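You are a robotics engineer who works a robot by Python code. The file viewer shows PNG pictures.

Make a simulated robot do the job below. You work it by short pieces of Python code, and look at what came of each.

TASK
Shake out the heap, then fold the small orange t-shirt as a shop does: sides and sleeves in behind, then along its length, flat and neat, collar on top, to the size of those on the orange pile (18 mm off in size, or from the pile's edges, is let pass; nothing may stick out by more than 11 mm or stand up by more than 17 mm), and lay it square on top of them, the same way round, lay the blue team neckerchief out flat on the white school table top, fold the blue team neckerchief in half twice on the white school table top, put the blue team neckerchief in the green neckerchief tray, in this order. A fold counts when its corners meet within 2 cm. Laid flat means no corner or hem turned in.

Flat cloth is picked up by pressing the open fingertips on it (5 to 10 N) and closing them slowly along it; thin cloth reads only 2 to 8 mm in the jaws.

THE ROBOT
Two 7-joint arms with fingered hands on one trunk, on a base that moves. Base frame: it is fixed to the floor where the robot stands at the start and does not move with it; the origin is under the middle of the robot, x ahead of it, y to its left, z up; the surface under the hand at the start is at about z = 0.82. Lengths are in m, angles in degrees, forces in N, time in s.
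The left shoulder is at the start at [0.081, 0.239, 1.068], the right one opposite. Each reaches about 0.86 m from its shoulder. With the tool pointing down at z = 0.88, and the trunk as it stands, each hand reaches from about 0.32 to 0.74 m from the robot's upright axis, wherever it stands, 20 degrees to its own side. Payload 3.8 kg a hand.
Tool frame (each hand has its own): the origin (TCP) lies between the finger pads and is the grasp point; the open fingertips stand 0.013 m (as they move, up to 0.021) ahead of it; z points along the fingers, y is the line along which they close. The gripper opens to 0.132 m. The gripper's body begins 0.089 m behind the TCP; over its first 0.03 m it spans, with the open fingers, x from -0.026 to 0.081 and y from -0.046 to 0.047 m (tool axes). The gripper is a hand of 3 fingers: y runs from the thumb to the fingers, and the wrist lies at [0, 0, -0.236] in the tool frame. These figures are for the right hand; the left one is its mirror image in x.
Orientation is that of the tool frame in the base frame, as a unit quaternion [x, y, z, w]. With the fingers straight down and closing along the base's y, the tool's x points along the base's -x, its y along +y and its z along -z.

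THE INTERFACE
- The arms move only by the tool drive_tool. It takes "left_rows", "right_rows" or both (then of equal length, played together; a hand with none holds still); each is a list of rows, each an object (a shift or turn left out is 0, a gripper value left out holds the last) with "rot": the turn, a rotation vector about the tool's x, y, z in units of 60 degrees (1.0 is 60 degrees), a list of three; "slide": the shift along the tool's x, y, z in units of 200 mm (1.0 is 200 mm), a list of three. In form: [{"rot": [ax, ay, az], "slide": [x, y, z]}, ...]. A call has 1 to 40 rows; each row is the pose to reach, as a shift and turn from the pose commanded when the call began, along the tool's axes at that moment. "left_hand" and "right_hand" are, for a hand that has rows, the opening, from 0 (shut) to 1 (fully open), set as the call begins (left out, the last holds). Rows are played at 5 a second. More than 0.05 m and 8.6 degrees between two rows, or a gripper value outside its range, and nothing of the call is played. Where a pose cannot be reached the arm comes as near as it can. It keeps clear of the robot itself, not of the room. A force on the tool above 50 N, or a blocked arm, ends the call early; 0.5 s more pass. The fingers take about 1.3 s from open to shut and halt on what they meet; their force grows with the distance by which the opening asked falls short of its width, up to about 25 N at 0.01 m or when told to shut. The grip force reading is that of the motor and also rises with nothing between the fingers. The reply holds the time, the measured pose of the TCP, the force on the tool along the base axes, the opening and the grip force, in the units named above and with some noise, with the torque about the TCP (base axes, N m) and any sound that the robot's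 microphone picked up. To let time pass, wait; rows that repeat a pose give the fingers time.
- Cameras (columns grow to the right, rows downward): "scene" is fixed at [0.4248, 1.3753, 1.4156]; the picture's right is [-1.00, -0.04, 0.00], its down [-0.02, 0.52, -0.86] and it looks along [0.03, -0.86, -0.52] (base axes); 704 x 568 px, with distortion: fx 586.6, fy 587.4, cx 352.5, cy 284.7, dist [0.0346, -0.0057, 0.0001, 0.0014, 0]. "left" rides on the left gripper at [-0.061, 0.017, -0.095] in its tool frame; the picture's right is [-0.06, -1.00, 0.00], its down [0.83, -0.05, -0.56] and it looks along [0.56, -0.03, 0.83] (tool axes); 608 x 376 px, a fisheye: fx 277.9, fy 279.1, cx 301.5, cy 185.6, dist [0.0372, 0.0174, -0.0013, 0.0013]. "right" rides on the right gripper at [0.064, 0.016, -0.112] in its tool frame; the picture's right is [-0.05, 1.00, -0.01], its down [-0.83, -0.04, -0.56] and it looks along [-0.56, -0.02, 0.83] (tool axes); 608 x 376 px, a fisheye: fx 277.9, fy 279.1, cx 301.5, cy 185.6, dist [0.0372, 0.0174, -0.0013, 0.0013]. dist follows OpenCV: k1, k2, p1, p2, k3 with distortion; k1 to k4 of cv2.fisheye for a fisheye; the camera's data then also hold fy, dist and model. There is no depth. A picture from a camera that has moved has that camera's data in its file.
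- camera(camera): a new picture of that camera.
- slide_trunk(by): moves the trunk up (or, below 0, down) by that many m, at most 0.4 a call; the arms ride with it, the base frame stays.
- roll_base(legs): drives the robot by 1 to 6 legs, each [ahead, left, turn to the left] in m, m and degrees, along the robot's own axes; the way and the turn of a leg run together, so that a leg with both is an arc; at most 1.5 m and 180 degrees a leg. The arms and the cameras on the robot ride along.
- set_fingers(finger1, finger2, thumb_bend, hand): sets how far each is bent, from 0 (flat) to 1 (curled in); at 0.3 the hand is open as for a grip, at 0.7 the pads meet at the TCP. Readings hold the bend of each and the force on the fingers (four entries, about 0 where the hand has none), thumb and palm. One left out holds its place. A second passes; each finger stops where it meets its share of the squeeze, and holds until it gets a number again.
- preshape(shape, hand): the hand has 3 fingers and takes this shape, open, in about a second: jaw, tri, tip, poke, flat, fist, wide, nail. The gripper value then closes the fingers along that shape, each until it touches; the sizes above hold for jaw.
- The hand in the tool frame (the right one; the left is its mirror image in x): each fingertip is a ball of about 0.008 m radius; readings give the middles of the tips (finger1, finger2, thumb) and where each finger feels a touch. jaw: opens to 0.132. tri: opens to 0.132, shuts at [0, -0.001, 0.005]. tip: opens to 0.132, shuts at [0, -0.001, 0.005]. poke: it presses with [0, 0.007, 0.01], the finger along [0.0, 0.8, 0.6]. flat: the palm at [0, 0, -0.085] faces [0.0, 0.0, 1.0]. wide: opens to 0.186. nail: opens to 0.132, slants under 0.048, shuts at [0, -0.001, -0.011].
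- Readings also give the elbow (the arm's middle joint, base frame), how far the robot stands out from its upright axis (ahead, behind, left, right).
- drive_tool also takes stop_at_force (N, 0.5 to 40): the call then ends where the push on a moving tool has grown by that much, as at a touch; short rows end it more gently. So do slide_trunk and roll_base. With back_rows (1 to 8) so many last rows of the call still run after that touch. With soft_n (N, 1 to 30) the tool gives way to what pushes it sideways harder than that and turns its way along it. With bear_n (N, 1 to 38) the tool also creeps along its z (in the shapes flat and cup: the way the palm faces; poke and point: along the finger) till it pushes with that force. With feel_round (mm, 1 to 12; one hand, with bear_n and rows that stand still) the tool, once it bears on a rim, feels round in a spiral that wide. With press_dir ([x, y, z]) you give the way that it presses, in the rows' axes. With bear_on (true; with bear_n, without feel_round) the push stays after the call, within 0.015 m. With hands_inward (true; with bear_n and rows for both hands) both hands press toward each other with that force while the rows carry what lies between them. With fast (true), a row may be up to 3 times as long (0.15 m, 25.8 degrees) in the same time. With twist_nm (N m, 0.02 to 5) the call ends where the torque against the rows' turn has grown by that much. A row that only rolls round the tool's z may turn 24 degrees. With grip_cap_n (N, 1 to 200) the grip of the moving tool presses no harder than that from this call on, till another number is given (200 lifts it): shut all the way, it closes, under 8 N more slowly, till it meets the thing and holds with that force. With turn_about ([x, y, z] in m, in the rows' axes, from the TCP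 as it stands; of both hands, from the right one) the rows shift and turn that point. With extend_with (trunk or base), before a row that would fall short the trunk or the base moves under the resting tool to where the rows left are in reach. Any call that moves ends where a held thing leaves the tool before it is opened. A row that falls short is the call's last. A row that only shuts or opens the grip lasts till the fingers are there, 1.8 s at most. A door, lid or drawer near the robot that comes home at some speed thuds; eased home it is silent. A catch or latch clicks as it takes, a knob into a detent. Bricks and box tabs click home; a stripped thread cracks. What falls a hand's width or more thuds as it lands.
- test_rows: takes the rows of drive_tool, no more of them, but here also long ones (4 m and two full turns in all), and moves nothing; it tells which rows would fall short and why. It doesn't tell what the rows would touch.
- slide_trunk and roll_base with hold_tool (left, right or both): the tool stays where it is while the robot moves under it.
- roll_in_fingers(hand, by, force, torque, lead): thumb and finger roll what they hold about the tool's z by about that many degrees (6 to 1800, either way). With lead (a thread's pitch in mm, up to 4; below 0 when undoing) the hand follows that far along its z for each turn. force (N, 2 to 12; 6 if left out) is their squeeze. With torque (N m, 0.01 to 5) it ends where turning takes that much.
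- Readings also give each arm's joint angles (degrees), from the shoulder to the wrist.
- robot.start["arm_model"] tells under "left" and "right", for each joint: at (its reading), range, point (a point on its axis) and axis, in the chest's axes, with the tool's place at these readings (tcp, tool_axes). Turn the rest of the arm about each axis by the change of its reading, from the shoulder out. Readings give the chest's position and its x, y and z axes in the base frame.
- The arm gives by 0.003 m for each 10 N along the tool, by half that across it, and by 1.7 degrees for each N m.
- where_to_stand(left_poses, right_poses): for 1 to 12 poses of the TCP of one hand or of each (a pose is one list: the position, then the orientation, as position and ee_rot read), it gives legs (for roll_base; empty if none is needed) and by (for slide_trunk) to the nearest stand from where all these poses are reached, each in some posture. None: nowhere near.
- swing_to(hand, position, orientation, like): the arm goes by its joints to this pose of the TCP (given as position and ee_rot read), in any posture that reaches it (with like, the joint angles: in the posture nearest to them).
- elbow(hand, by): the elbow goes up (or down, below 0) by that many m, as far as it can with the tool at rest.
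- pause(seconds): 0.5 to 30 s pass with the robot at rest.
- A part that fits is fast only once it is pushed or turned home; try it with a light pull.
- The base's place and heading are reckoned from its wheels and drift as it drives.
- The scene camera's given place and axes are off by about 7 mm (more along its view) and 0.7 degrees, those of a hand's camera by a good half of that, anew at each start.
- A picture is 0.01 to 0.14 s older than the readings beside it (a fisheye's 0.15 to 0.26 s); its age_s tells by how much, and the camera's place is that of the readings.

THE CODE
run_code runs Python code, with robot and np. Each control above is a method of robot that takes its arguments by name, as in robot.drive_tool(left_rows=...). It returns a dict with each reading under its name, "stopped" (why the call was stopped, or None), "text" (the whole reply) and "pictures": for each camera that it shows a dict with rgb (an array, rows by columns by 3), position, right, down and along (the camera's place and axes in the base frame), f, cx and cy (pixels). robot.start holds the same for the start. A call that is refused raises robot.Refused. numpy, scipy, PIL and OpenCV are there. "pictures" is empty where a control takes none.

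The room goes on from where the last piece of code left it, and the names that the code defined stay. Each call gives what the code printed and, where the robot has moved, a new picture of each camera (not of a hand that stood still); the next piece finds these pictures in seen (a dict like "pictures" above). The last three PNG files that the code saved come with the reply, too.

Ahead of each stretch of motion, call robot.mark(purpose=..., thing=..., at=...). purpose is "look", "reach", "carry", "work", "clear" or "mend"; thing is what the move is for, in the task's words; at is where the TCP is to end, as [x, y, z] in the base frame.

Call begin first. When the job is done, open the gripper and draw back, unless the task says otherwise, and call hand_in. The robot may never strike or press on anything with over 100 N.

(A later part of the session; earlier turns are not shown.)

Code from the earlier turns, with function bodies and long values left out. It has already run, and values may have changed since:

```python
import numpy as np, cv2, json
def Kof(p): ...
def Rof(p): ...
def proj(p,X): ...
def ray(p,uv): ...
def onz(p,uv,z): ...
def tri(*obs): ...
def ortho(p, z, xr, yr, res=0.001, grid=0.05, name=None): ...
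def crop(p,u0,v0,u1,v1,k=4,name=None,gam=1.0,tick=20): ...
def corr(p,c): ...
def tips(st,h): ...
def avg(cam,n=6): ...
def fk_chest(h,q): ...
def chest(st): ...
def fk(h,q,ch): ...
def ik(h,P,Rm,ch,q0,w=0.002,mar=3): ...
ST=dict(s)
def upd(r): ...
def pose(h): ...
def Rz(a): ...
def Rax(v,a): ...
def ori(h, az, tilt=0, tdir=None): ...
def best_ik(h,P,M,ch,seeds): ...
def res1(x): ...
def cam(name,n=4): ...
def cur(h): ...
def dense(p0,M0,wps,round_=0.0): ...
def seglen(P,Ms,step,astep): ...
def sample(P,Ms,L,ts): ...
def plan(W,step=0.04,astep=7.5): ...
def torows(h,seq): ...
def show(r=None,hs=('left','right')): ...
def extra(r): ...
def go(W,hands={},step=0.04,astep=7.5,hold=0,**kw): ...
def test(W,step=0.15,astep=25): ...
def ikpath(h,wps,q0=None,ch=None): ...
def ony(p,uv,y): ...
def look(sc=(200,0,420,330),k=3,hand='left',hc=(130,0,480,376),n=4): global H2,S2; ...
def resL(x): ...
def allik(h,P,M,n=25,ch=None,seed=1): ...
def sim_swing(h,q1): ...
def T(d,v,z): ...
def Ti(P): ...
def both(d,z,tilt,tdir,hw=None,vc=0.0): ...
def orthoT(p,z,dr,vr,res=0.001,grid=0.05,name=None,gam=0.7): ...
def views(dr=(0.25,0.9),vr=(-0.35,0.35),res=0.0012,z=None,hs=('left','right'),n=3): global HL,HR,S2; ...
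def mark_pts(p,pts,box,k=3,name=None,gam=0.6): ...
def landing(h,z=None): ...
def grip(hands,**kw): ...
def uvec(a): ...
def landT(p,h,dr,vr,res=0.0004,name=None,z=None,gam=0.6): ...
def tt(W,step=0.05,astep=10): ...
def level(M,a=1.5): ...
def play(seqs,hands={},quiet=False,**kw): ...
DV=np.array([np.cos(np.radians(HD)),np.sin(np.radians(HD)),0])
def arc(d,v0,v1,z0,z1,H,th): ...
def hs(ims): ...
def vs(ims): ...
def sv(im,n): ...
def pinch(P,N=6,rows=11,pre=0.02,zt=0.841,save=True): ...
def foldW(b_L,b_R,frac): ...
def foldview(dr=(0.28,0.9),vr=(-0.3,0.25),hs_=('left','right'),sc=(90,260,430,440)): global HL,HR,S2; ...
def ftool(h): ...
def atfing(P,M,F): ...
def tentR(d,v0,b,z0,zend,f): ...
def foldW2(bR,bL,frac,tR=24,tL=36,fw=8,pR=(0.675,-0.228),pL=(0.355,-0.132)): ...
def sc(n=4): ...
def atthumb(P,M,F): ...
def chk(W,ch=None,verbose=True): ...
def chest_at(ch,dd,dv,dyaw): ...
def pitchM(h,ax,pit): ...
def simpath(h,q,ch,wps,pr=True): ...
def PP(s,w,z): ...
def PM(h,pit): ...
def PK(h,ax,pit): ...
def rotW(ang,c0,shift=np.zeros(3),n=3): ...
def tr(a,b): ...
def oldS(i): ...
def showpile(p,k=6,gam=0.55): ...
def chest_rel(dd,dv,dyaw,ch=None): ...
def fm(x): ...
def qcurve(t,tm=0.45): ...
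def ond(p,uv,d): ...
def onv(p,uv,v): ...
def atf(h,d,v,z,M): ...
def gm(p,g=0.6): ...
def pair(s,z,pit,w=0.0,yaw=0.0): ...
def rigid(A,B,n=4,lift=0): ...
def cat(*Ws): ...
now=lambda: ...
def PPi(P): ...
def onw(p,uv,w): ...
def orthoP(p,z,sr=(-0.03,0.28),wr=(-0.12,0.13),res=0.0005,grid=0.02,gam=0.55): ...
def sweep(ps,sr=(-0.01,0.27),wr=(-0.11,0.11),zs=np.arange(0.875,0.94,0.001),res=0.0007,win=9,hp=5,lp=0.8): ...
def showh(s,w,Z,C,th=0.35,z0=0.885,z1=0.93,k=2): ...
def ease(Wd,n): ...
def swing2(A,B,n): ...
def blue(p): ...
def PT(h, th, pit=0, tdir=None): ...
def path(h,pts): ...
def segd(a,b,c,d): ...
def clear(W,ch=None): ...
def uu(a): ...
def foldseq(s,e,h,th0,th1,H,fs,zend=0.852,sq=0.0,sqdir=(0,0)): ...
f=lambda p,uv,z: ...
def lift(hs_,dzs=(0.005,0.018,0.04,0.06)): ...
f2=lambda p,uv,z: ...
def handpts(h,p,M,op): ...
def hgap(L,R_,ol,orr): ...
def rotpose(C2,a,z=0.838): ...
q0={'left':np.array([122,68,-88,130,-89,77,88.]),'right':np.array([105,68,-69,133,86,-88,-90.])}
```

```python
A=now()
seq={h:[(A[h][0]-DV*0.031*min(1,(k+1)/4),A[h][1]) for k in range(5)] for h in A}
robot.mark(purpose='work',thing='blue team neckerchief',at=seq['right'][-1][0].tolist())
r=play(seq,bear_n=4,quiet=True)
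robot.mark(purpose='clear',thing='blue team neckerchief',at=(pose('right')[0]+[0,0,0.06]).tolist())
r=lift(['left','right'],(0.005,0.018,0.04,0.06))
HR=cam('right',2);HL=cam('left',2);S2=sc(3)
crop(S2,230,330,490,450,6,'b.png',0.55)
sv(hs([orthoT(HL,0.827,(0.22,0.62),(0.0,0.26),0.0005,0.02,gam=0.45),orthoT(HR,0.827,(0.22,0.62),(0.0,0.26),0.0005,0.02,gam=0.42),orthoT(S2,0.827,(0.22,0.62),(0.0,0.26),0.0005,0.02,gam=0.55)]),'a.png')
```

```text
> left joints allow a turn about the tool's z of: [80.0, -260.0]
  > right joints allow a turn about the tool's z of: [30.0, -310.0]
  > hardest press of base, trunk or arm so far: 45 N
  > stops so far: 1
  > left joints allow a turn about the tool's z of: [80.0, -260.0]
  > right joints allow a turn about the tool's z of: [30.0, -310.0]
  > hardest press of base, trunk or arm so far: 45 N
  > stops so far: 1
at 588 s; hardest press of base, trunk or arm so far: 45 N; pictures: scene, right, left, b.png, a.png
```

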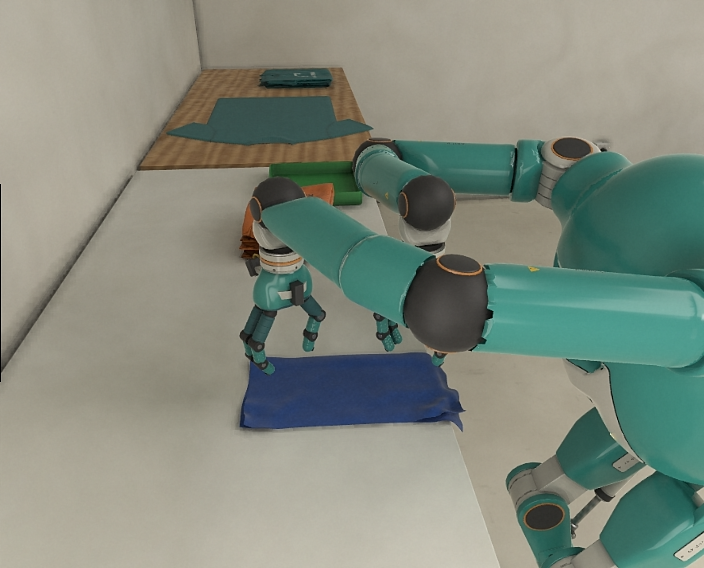

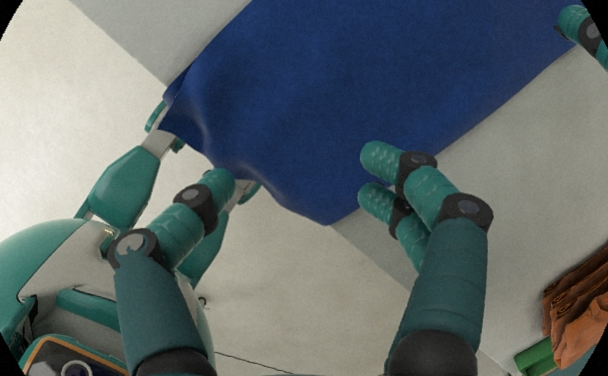

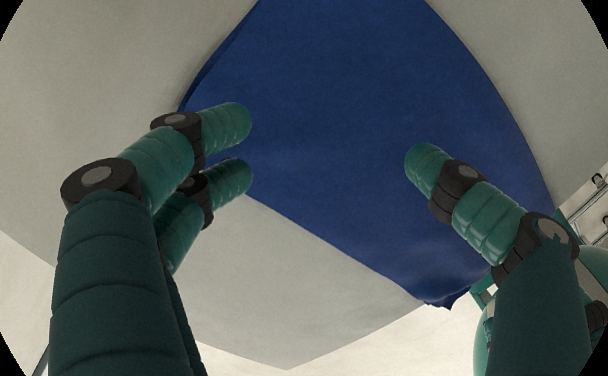

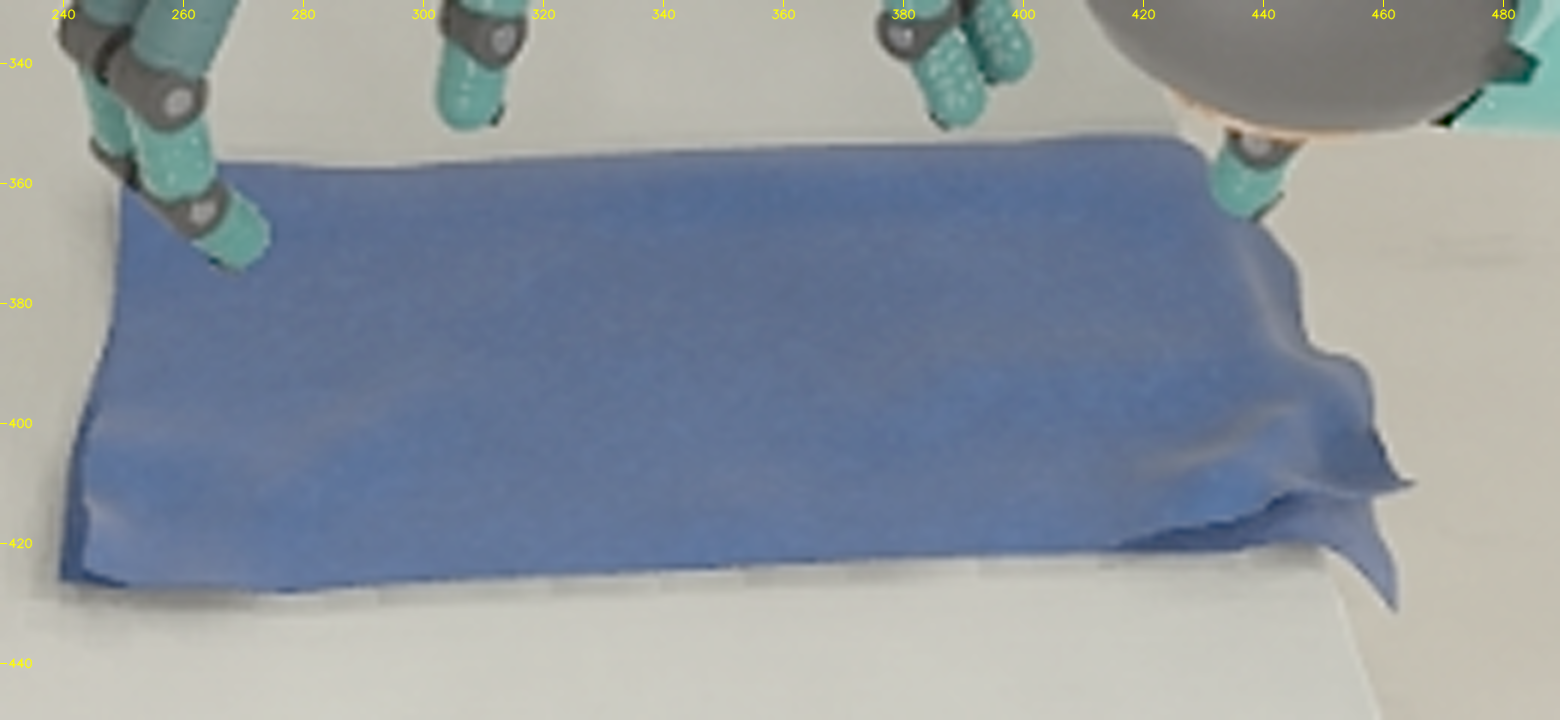

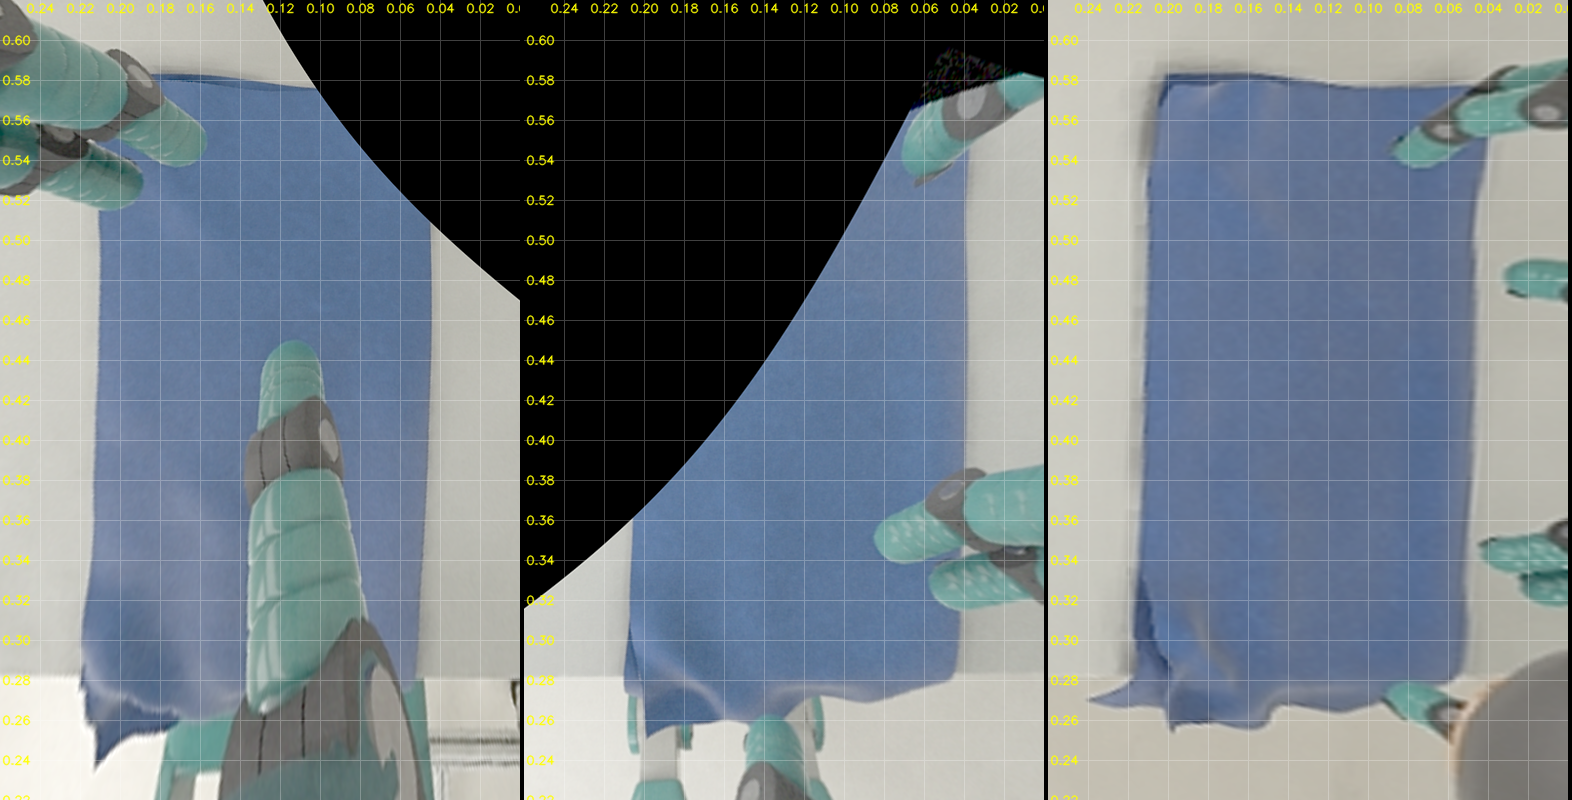

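```python
robot.mark(purpose='reach',thing='blue team neckerchief',at=T(0.27,0.068,0.832).tolist())
r=upd(robot.roll_base(legs=[[-0.17,0,0]]));print(r['stopped'],ST['robot x, y, heading'],Ti(pose('left')[0]),Ti(pose('right')[0]))
W={'left':[(T(0.33,0.17,0.91),PT('left',-100)),(T(0.30,0.20,0.915),PT('left',-50,5,0)),(T(0.26,0.205,0.90),PT('left',-10,20,0)),(T(0.225,0.195,0.86),PT('left',0,38,0)),(T(0.225,0.19,0.825),PK('left',7,46))],
   'right':[(T(0.17,0.08,0.90),PT('right',-165)),(T(0.19,0.05,0.90),PT('right',-105)),(T(0.205,0.05,0.89),PT('right',-50,10,0)),(T(0.22,0.06,0.86),PT('right',-10,32,0)),(T(0.225,0.066,0.825),PK('right',7,46))]}
print(chk(W));print(min(o[2] for o in clear(W)))
q=plan(W,0.04,10);print(min(hgap(a,b,0.06,0.06)[0] for a,b in zip(q['left'],q['right'])),len(q['left']))
```

```text
None [-0.1967, 0.5886, 8.2] [0.3417 0.122  0.8942] [0.1484 0.1232 0.8947]
left ok margins [47. 56. 52.  7. 19. 19. 52.] q4max 137 |q6|min 81 elbow zmin 1.079 err 0.0 end [ 112.   46.  -95.  137. -145.   96.  120.]
right ok margins [59. 66. 59.  6. 69. 13. 41.] q4max 138 |q6|min 98 elbow zmin 1.045 err 0.0 end [ 105.   47.  -88.  138.   33. -102.  -64.]
['right hand would fall short: row 19, 20, 21, 22, 23, 24 (row 19: joint 1, 3, 7 at its end (1 is at the shoulder); short by 0.002 m and 110.0 degrees; another posture of the arm reaches the last pose; with extend_with the robot looks for a place from which the rows are in reach)']
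False
0.124
0.04 24
at 590 s; hardest press of base, trunk or arm so far: 45 N; pictures: scene, right, left
```

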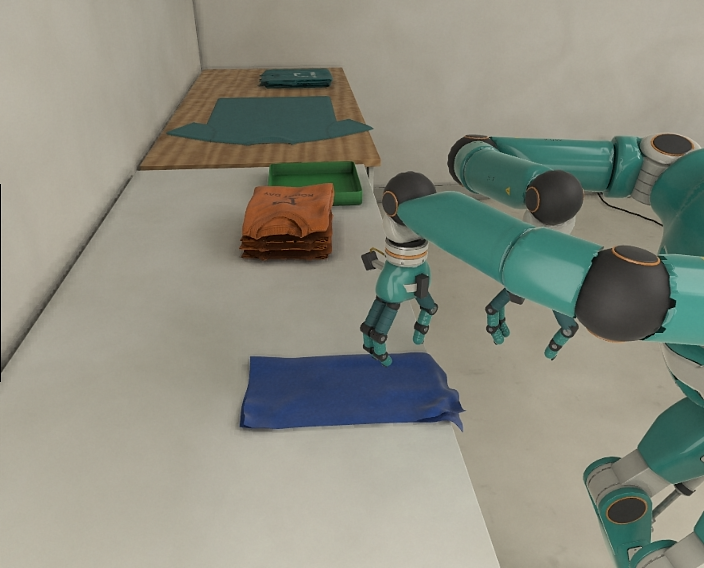

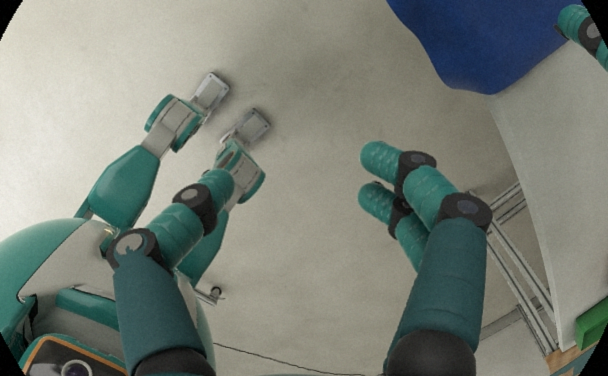

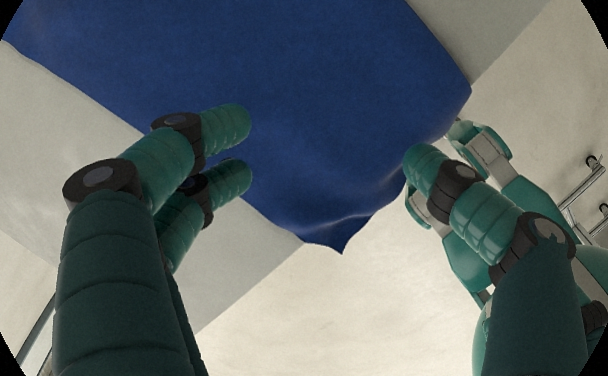

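```python
W['left'][3:]=[(T(0.24,0.195,0.865),PT('left',0,34,0)),(T(0.236,0.19,0.83),PK('left',7,44))]
W['right'][2:]=[(T(0.215,0.05,0.89),PT('right',-50,10,0)),(T(0.235,0.06,0.865),PT('right',-10,30,0)),(T(0.236,0.066,0.83),PK('right',7,44))]
W1={h:w[:2] for h,w in W.items()};W2={h:w[2:] for h,w in W.items()}
if chk(W1):
    r=go(W1,{'left':0.03,'right':0.03},astep=13,fast=True,quiet=True)
    if chk(W2):
        r=go(W2,astep=8.2)
        HR=cam('right',3);HL=cam('left',3);S2=sc(2)
        sv(hs([crop(HL,200,0,608,376,2,None,0.5),crop(HR,0,0,408,376,2,None,0.45)]),'a.png')
```

```text
left ok margins [46. 56. 66. 50. 81. 23. 95.] q4max 94 |q6|min 87 elbow zmin 1.123 err 0.0 end [124.  51. -81.  94. -82.  87.  19.]
right ok margins [59. 66. 84. 26. 69. 13. 41.] q4max 118 |q6|min 99 elbow zmin 1.072 err 0.0 end [ 105.   53.  -57.  117.   94. -102.   13.]
  > left joints allow a turn about the tool's z of: [190.0, -150.0]
  > right joints allow a turn about the tool's z of: [160.0, -180.0]
  > hardest press of base, trunk or arm so far: 45 N
  > stops so far: 1
left ok margins [47. 71. 54.  9. 23. 22. 55.] q4max 135 |q6|min 81 elbow zmin 1.086 err 0.0 end [ 113.   48.  -93.  135. -141.   93.  117.]
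right ok margins [ 61.  71.  60.   8.  70.  15. 105.] q4max 136 |q6|min 94 elbow zmin 1.057 err 0.0 end [107.  48. -87. 136.  37. -99. -66.]
  > left joints allow a turn about the tool's z of: [340.0, -90.0]
  > right joints allow a turn about the tool's z of: [270.0, -160.0]
  > hardest press of base, trunk or arm so far: 45 N
  > stops so far: 1
left [0.2641 0.7084 0.8304] z [ 0.69  0.08 -0.72] y [-0.72 -0.09 -0.69] w 0.0277 gf 0.2 F [0.1, 0.0, 0.1] q [115.2, 47.4, -95.0, 134.8, -140.3, 91.9, 118.1]
right [0.2792 0.5869 0.8305] z [ 0.69  0.08 -0.72] y [-0.72 -0.09 -0.69] w 0.0298 gf 0.1 F [-1.3, 2.6, 0.3] q [106.0, 48.4, -86.2, 136.0, 37.0, -99.0, -66.6]
at 596 s; hardest press of base, trunk or arm so far: 45 N; pictures: scene, right, left, a.png
```

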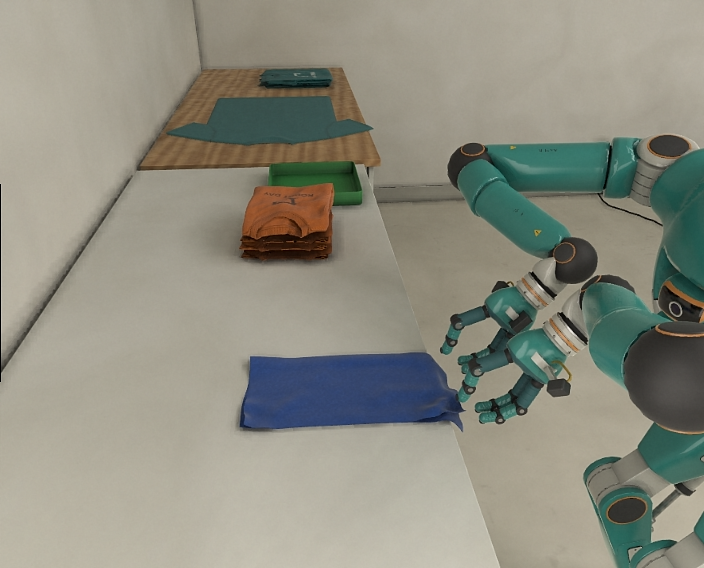

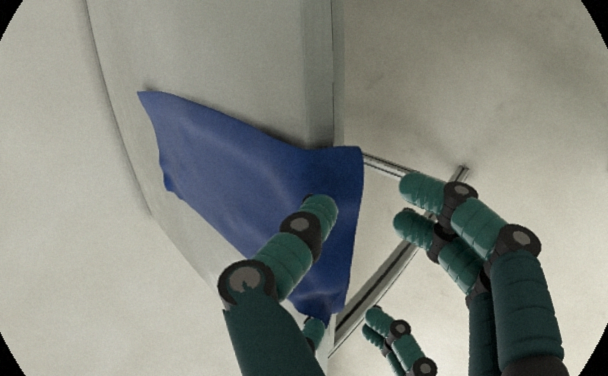

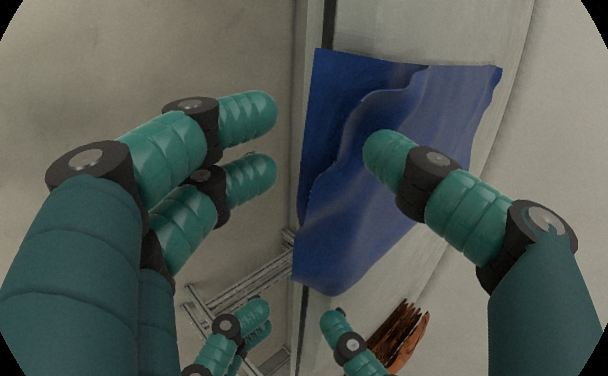

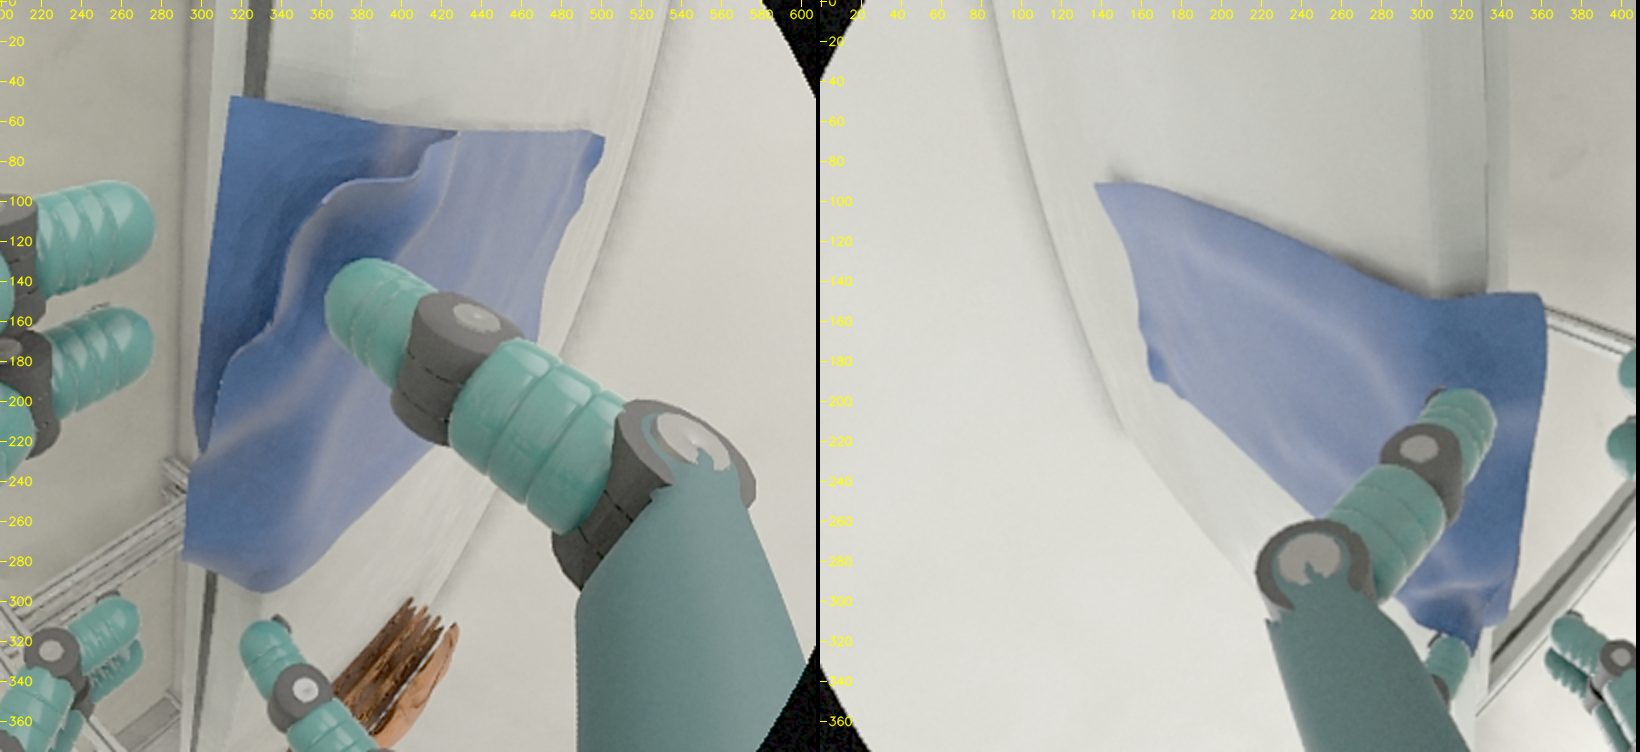

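```python
HR=cam('right',6);HL=cam('left',6);S2=sc(3)
for nm,o in (('Llow',[(HL,(315,47)),(S2,(462,431.5))]),('Lup',[(HL,(361,100)),(S2,(465,410))]),('F1',[(HR,(360,147)),(HL,(291,279))])):
    X,e=tri(*o);print(nm,Ti(X),e)
sv(hs([crop(HL,270,0,440,130,5,None,0.7,10),crop(HR,260,60,400,190,5,None,0.7,10)]),'a.png')
for h,p in (('left',HL),('right',HR)): print(Ti(p['position']),[np.round(proj(p,t)) for t in tips(ST,h)],[Ti(t).round(3) for t in tips(ST,h)],[np.round(proj(S2,t)) for t in tips(ST,h)])
crop(S2,420,330,510,440,8,'b.png',0.6,10)
```

```text
Llow [0.2613 0.2189 0.803 ] [0.0018, 0.0018]
Lup [0.2563 0.2043 0.8314] [0.0011, 0.0011]
F1 [0.2646 0.0562 0.7891] [0.0007, 0.0007]
[0.1742 0.2322 0.8852] [array([[252., 112.]]), array([[255., 174.]]), array([[384., 155.]])] [array([0.224, 0.201, 0.81 ]), array([0.223, 0.177, 0.811]), array([0.256, 0.189, 0.844])] [array([[485., 419.]]), array([[481., 408.]]), array([[463., 397.]])]
[ 0.1829 -0.0184  0.9219] [array([[407., 182.]]), array([[399., 222.]]), array([[313., 209.]])] [array([0.223, 0.054, 0.811]), array([0.223, 0.079, 0.811]), array([0.256, 0.066, 0.844])] [array([[460., 358.]]), array([[464., 367.]]), array([[445., 348.]])]
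at 596 s; hardest press of base, trunk or arm so far: 45 N; pictures: a.png, b.png
```

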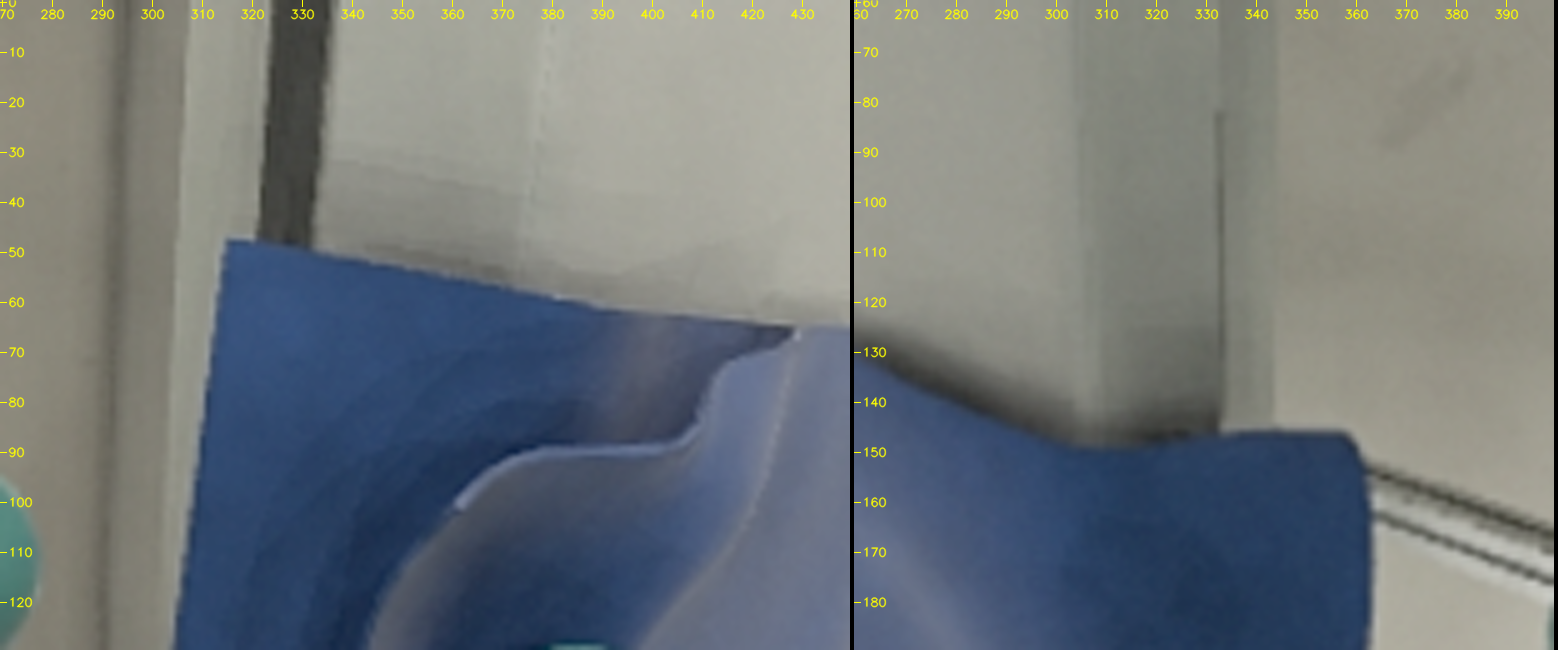

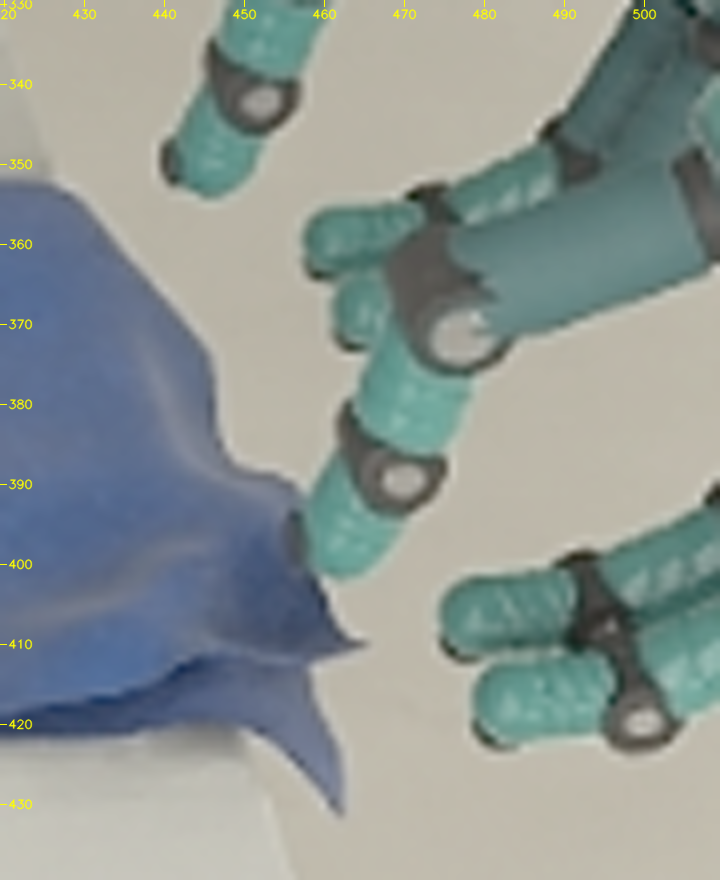

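```python
g=lambda p,uv,z: Ti(np.ravel(onz(p,uv,z))).round(4)
print('L top',g(HL,(377,30),0.823),'bot',g(HL,(333.5,30),0.798))
print('R top',g(HR,(304.5,100),0.823),'bot',g(HR,(333,100),0.798))
print('scene',g(S2,(455,440),0.823),g(S2,(421,340),0.823))
def onD(p,uv,d):
    o=p['position'];dv=ray(p,uv)[0];t=(d-Ti(o)[0])/(dv@DV);return Ti(o+t*dv).round(4)
# hem edge points seen by L, matched by epipolar search in R
for uvL in ((310,90),(305,130),(301,170),(298,210),(293,250)):
    print(uvL,[(onD(HL,uvL,d)[1:].tolist(),np.ravel(proj(HR,T(*onD(HL,uvL,d)))).round().tolist()) for d in (0.255,0.262,0.269)])
crop(HR,280,120,400,340,4,'a.png',0.5,10)
```

```text
L top [0.2728 0.2298 0.823 ] bot [0.276  0.2272 0.798 ]
R top [0.2785 0.0214 0.823 ] bot [0.2798 0.0274 0.798 ]
scene [0.2826 0.2519 0.823 ] [0.2834 0.0123 0.823 ]
(310, 90) [([0.2031, 0.8059], [345.0, 308.0]), ([0.2006, 0.799], [343.0, 297.0]), ([0.1981, 0.7922], [342.0, 287.0])]
(305, 130) [([0.1846, 0.8043], [347.0, 295.0]), ([0.1805, 0.7972], [346.0, 283.0]), ([0.1763, 0.7902], [345.0, 271.0])]
(301, 170) [([0.1634, 0.803], [350.0, 280.0]), ([0.1575, 0.7959], [349.0, 265.0]), ([0.1515, 0.7888], [348.0, 251.0])]
(298, 210) [([0.1382, 0.8022], [353.0, 258.0]), ([0.1301, 0.795], [352.0, 241.0]), ([0.1219, 0.7878], [351.0, 224.0])]
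(293, 250) [([0.1046, 0.7994], [359.0, 222.0]), ([0.0936, 0.792], [358.0, 200.0]), ([0.0825, 0.7846], [357.0, 178.0])]
at 596 s; hardest press of base, trunk or arm so far: 45 N; pictures: a.png
```

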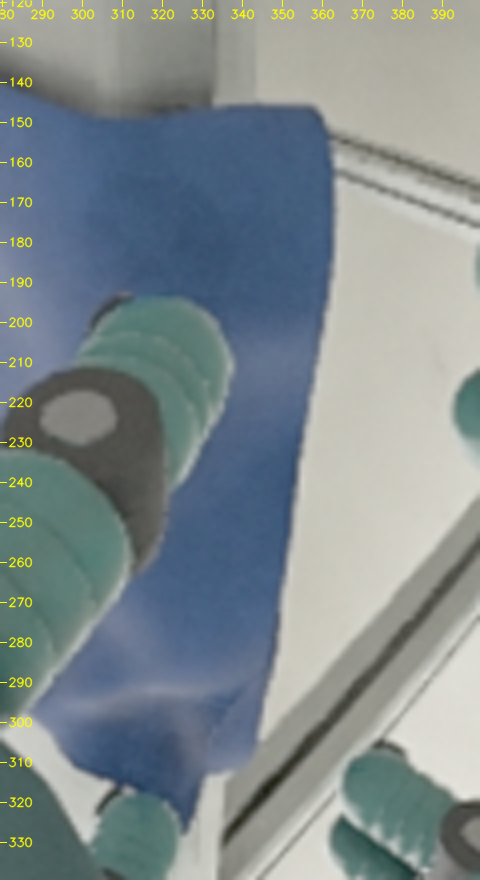

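```python
for h in ('left','right'): upd(robot.set_fingers(finger1=0.69,finger2=0.69,thumb_bend=0.28,hand=h))
print(ST['left_fingertips'],ST['right_fingertips'])
Mg={h:PK(h,7,46) for h in ('left','right')}
def fc(h,d,z,v=None):
    F=np.array(ST[h+'_fingertips']);c=(F[0]+F[1])/2
    v=v if v is not None else {'left':0.190,'right':0.068}[h]
    return (T(d,v,z)-Mg[h]@c,Mg[h])
W={'left':[fc('left',0.236,0.795),fc('left',0.243,0.780),fc('left',0.266,0.780)],'right':[fc('right',0.236,0.79),fc('right',0.243,0.771),fc('right',0.271,0.771)]}
for h in W: print([Ti(p+M@np.array(ST[h+'_fingertips'][2])).round(3) for p,M in W[h]])
print(chk(W))
```

```text
[[-0.0119, 0.01, 0.0064], [0.0123, 0.0092, 0.0067], [0.0, -0.0799, 0.0032]] [[0.0116, 0.0095, 0.0056], [-0.0121, 0.0099, 0.0045], [0.0, -0.0616, 0.0066]]
[array([0.296, 0.19 , 0.862]), array([0.303, 0.19 , 0.847]), array([0.326, 0.19 , 0.847])]
[array([0.287, 0.068, 0.84 ]), array([0.294, 0.068, 0.821]), array([0.322, 0.068, 0.821])]
left ok margins [58. 68. 48. 11. 15. 23. 52.] q4max 133 |q6|min 87 elbow zmin 1.071 err 0.0 end [ 111.   46.  -99.  128. -149.   87.  117.]
right ok margins [ 68.  69.  55.  11. 136.  17. 104.] q4max 133 |q6|min 91 elbow zmin 1.028 err 0.0 end [102.  47. -92. 127.  27. -91. -68.]
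True
at 599 s; hardest press of base, trunk or arm so far: 45 N; pictures: scene, right, left
```

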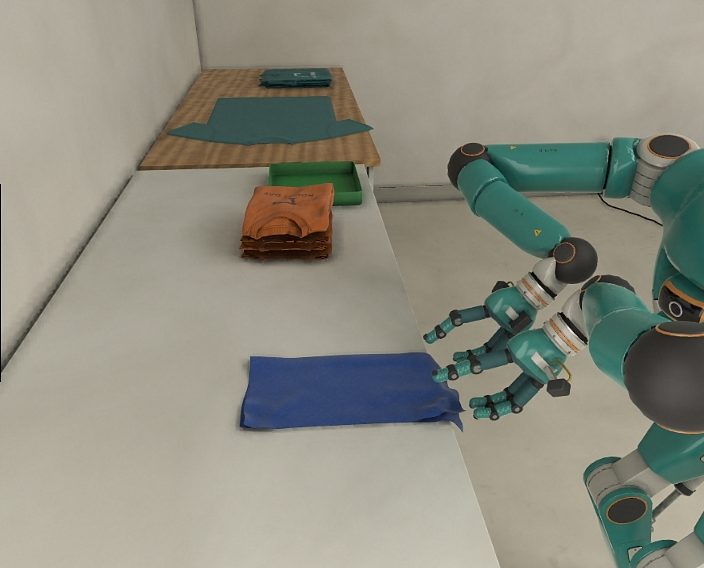

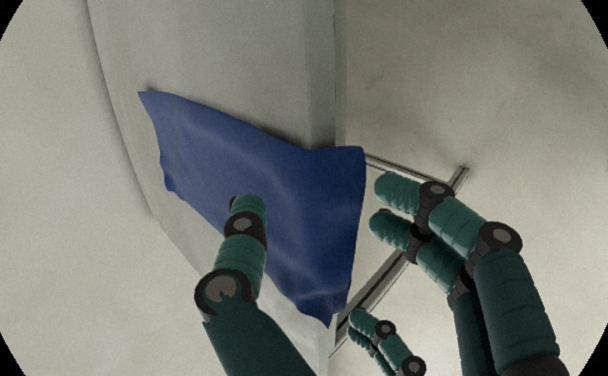

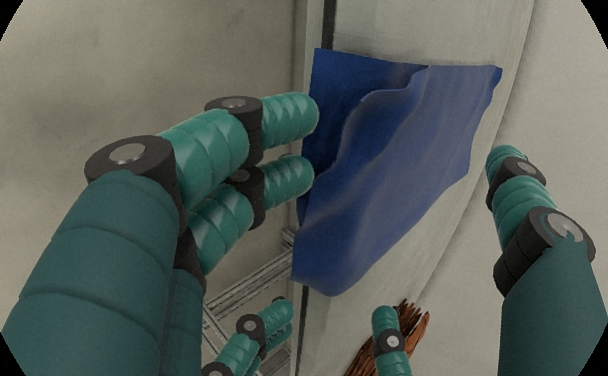

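```python
upd(robot.set_fingers(thumb_bend=0.22,hand='right'))
print(ST['left_fingertips'],ST['right_fingertips'])
W={'left':[fc('left',0.236,0.795),fc('left',0.243,0.781),fc('left',0.266,0.781)],'right':[fc('right',0.236,0.79),fc('right',0.243,0.772),fc('right',0.271,0.772)]}
zs=[Ti(W[h][-1][0]+Mg[h]@np.array(ST[h+'_fingertips'][2])).round(3) for h in W];print(zs)
if min(z[2] for z in zs)>0.841:
    r=go(W,step=0.012,stop_at_force=5)
    HR=cam('right',3);HL=cam('left',3);S2=sc(2)
    sv(hs([crop(HL,200,20,460,280,3,None,0.5),crop(HR,240,100,500,360,3,None,0.45)]),'a.png')
    crop(S2,420,330,510,450,8,'b.png',0.6,10)
```

```text
[[-0.0119, 0.01, 0.0064], [0.0123, 0.0092, 0.0067], [0.0004, -0.082, 0.0007]] [[0.0116, 0.0095, 0.0056], [-0.0121, 0.0099, 0.0045], [-0.0001, -0.087, -0.0018]]
[array([0.325, 0.19 , 0.851]), array([0.333, 0.068, 0.846])]
  > left joints allow a turn about the tool's z of: [340.0, -80.0]
  > right joints allow a turn about the tool's z of: [300.0, -160.0]
  > hardest press of base, trunk or arm so far: 45 N
  > stops so far: 1
left [0.2958 0.7149 0.7922] z [ 0.72  0.09 -0.69] y [-0.69 -0.09 -0.72] w 0.0773 gf 0.1 F [-0.1, 0.1, -0.2] q [111.1, 46.3, -99.2, 127.9, -149.1, 87.4, 117.2]
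right [0.3166 0.5925 0.7826] z [ 0.71  0.09 -0.69] y [-0.69 -0.08 -0.72] w 0.0836 gf 0.0 F [-0.2, -0.2, 0.4] q [102.0, 47.1, -91.1, 127.0, 27.7, -91.8, -68.5]
at 604 s; hardest press of base, trunk or arm so far: 45 N; pictures: scene, right, left, a.png, b.png
```

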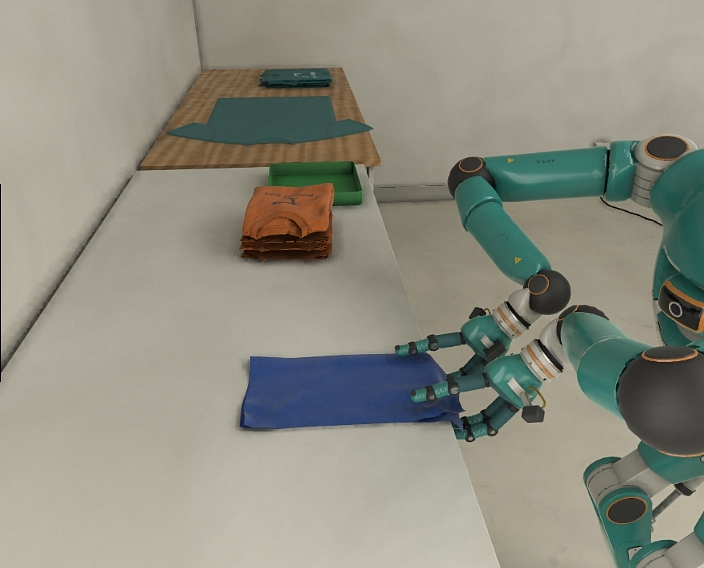

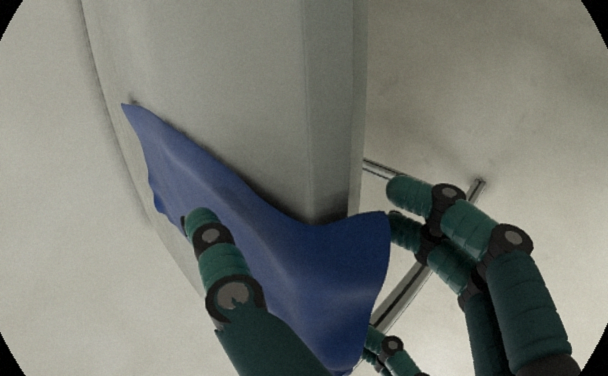

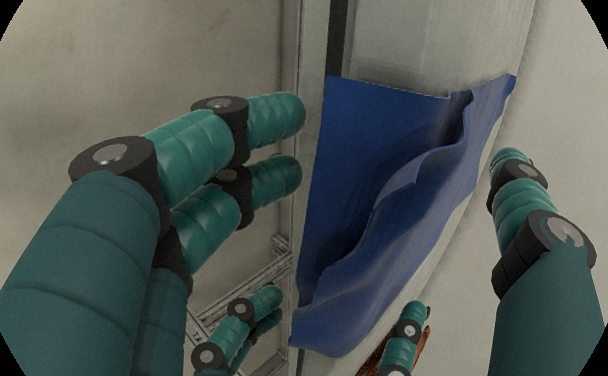

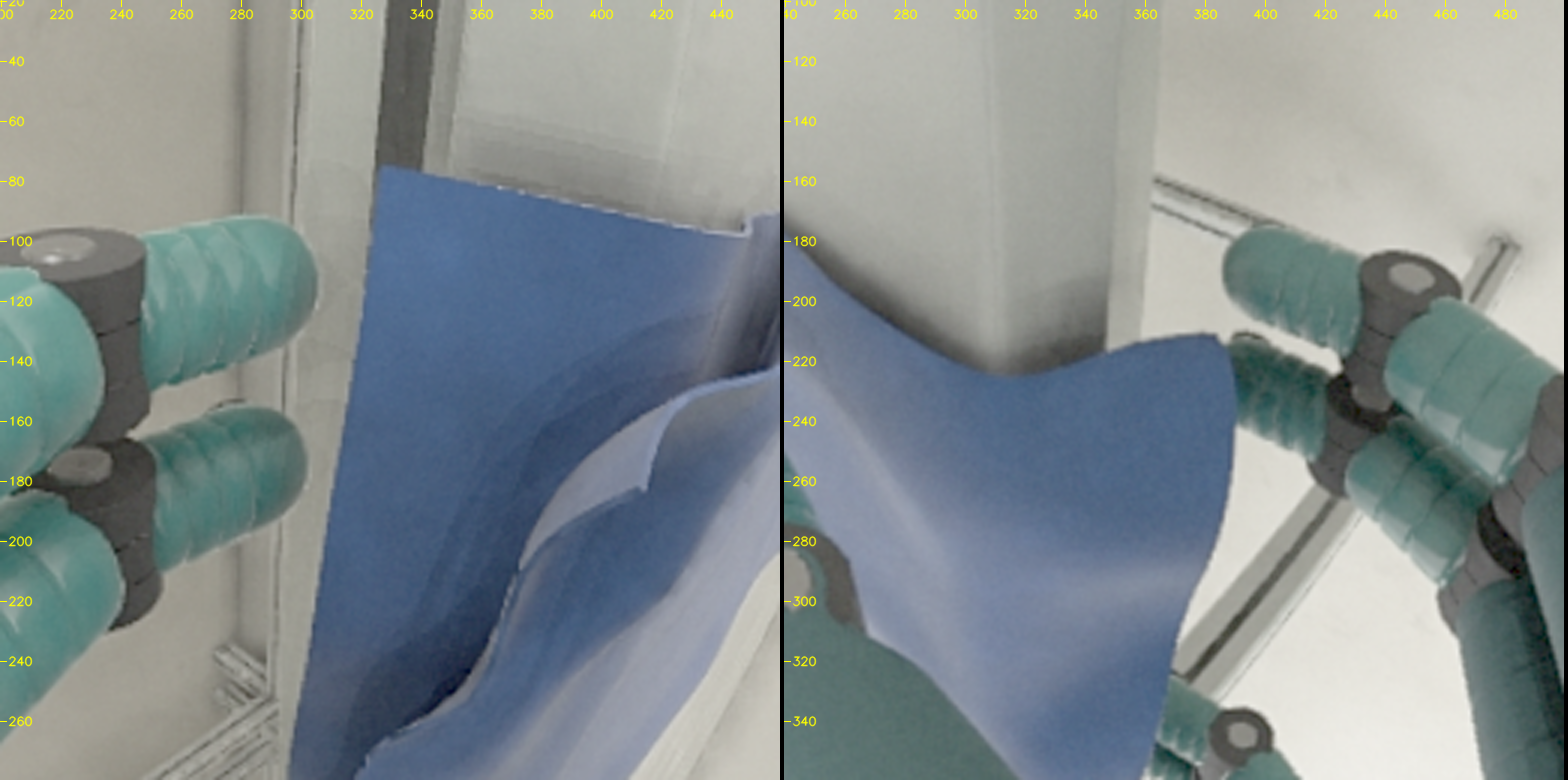

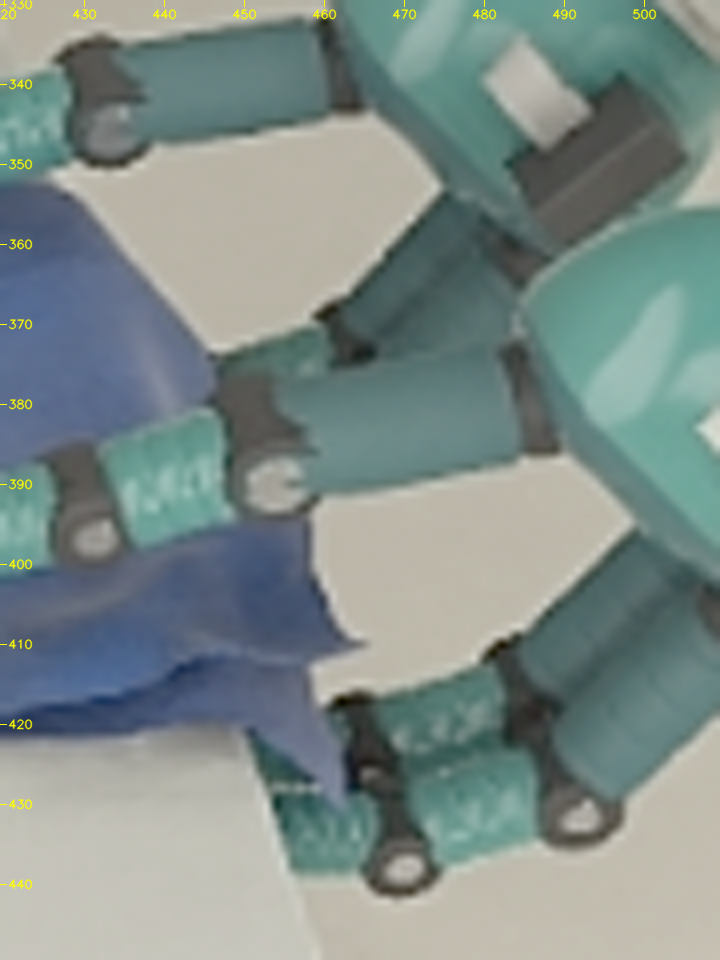

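```python
for nm,o in (('F1',[(HR,(384,212)),(HL,(289,345))]),('Llow',[(HL,(327,75)),(S2,(462,431.5))]),('Lup',[(HL,(415,183)),(S2,(465,410))])):
    X,e=tri(*o);print(nm,Ti(X),e)
print(onD(HR,(384,212),0.265),g(HR,(384,212),0.789),g(HR,(310,225),0.826))
print('faceL',g(HL,(425,40),0.823),g(HL,(352,40),0.798),'faceR',g(HR,(309,150),0.823),g(HR,(349,150),0.798))
for h,p in (('left',HL),('right',HR)): print([np.round(proj(p,t)) for t in tips(ST,h)],[Ti(t).round(3) for t in tips(ST,h)])
```

```text
F1 [0.2633 0.0548 0.7922] [0.0002, 0.0002]
Llow [0.2619 0.2195 0.804 ] [0.0015, 0.0015]
Lup [0.257  0.205  0.8329] [0.0005, 0.0005]
[0.265  0.0575 0.7892] [0.2651 0.0576 0.789 ] [0.2734 0.0456 0.826 ]
faceL [0.2705 0.2325 0.823 ] [0.2783 0.2287 0.798 ] faceR [0.2757 0.0191 0.823 ] [0.2793 0.0295 0.798 ]
[array([[279., 113.]]), array([[281., 174.]]), array([[508., 168.]])] [array([0.266, 0.203, 0.781]), array([0.267, 0.179, 0.781]), array([0.326, 0.191, 0.851])]
[array([[392., 187.]]), array([[387., 225.]]), array([[196., 221.]])] [array([0.271, 0.056, 0.772]), array([0.27 , 0.08 , 0.772]), array([0.334, 0.067, 0.847])]
at 604 s; hardest press of base, trunk or arm so far: 45 N; pictures: none, as the robot has not moved
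```

```python
pl=[(0.266,0.789),(0.2635,0.796),(0.260,0.803),(0.257,0.811),(0.257,0.819),(0.260,0.826)]
pr=[(0.271,0.780),(0.267,0.788),(0.262,0.797),(0.256,0.807),(0.254,0.818),(0.256,0.826)]
seq={'left':[fc('left',*a) for a in pl],'right':[fc('right',*a,0.071) for a in pr]}
robot.mark(purpose='reach',thing='blue team neckerchief',at=seq['right'][-1][0].tolist())
r=play(seq,stop_at_force=5)
HR=cam('right',3);HL=cam('left',3);S2=sc(2)
sv(hs([crop(HL,200,20,460,280,3,None,0.5),crop(HR,240,100,500,360,3,None,0.45)]),'a.png')
crop(S2,400,330,510,450,8,'b.png',0.6,10)
```

```text
> left joints allow a turn about the tool's z of: [340.0, -90.0]
  > right joints allow a turn about the tool's z of: [340.0, -160.0]
  > hardest press of base, trunk or arm so far: 45 N
  > stops so far: 1
left [0.2894 0.7119 0.8376] z [ 0.71  0.09 -0.7 ] y [-0.69 -0.08 -0.72] w 0.0773 gf 0.0 F [0.2, 0.1, -0.3] q [116.2, 48.3, -95.2, 131.6, -141.2, 89.7, 115.5]
right [0.3012 0.5939 0.836 ] z [ 0.71  0.09 -0.7 ] y [-0.69 -0.09 -0.72] w 0.0836 gf 0.1 F [0.0, 0.2, -0.4] q [106.8, 48.7, -86.1, 132.9, 35.5, -96.8, -69.2]
at 606 s; hardest press of base, trunk or arm so far: 45 N; pictures: scene, right, left, a.png, b.png
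```

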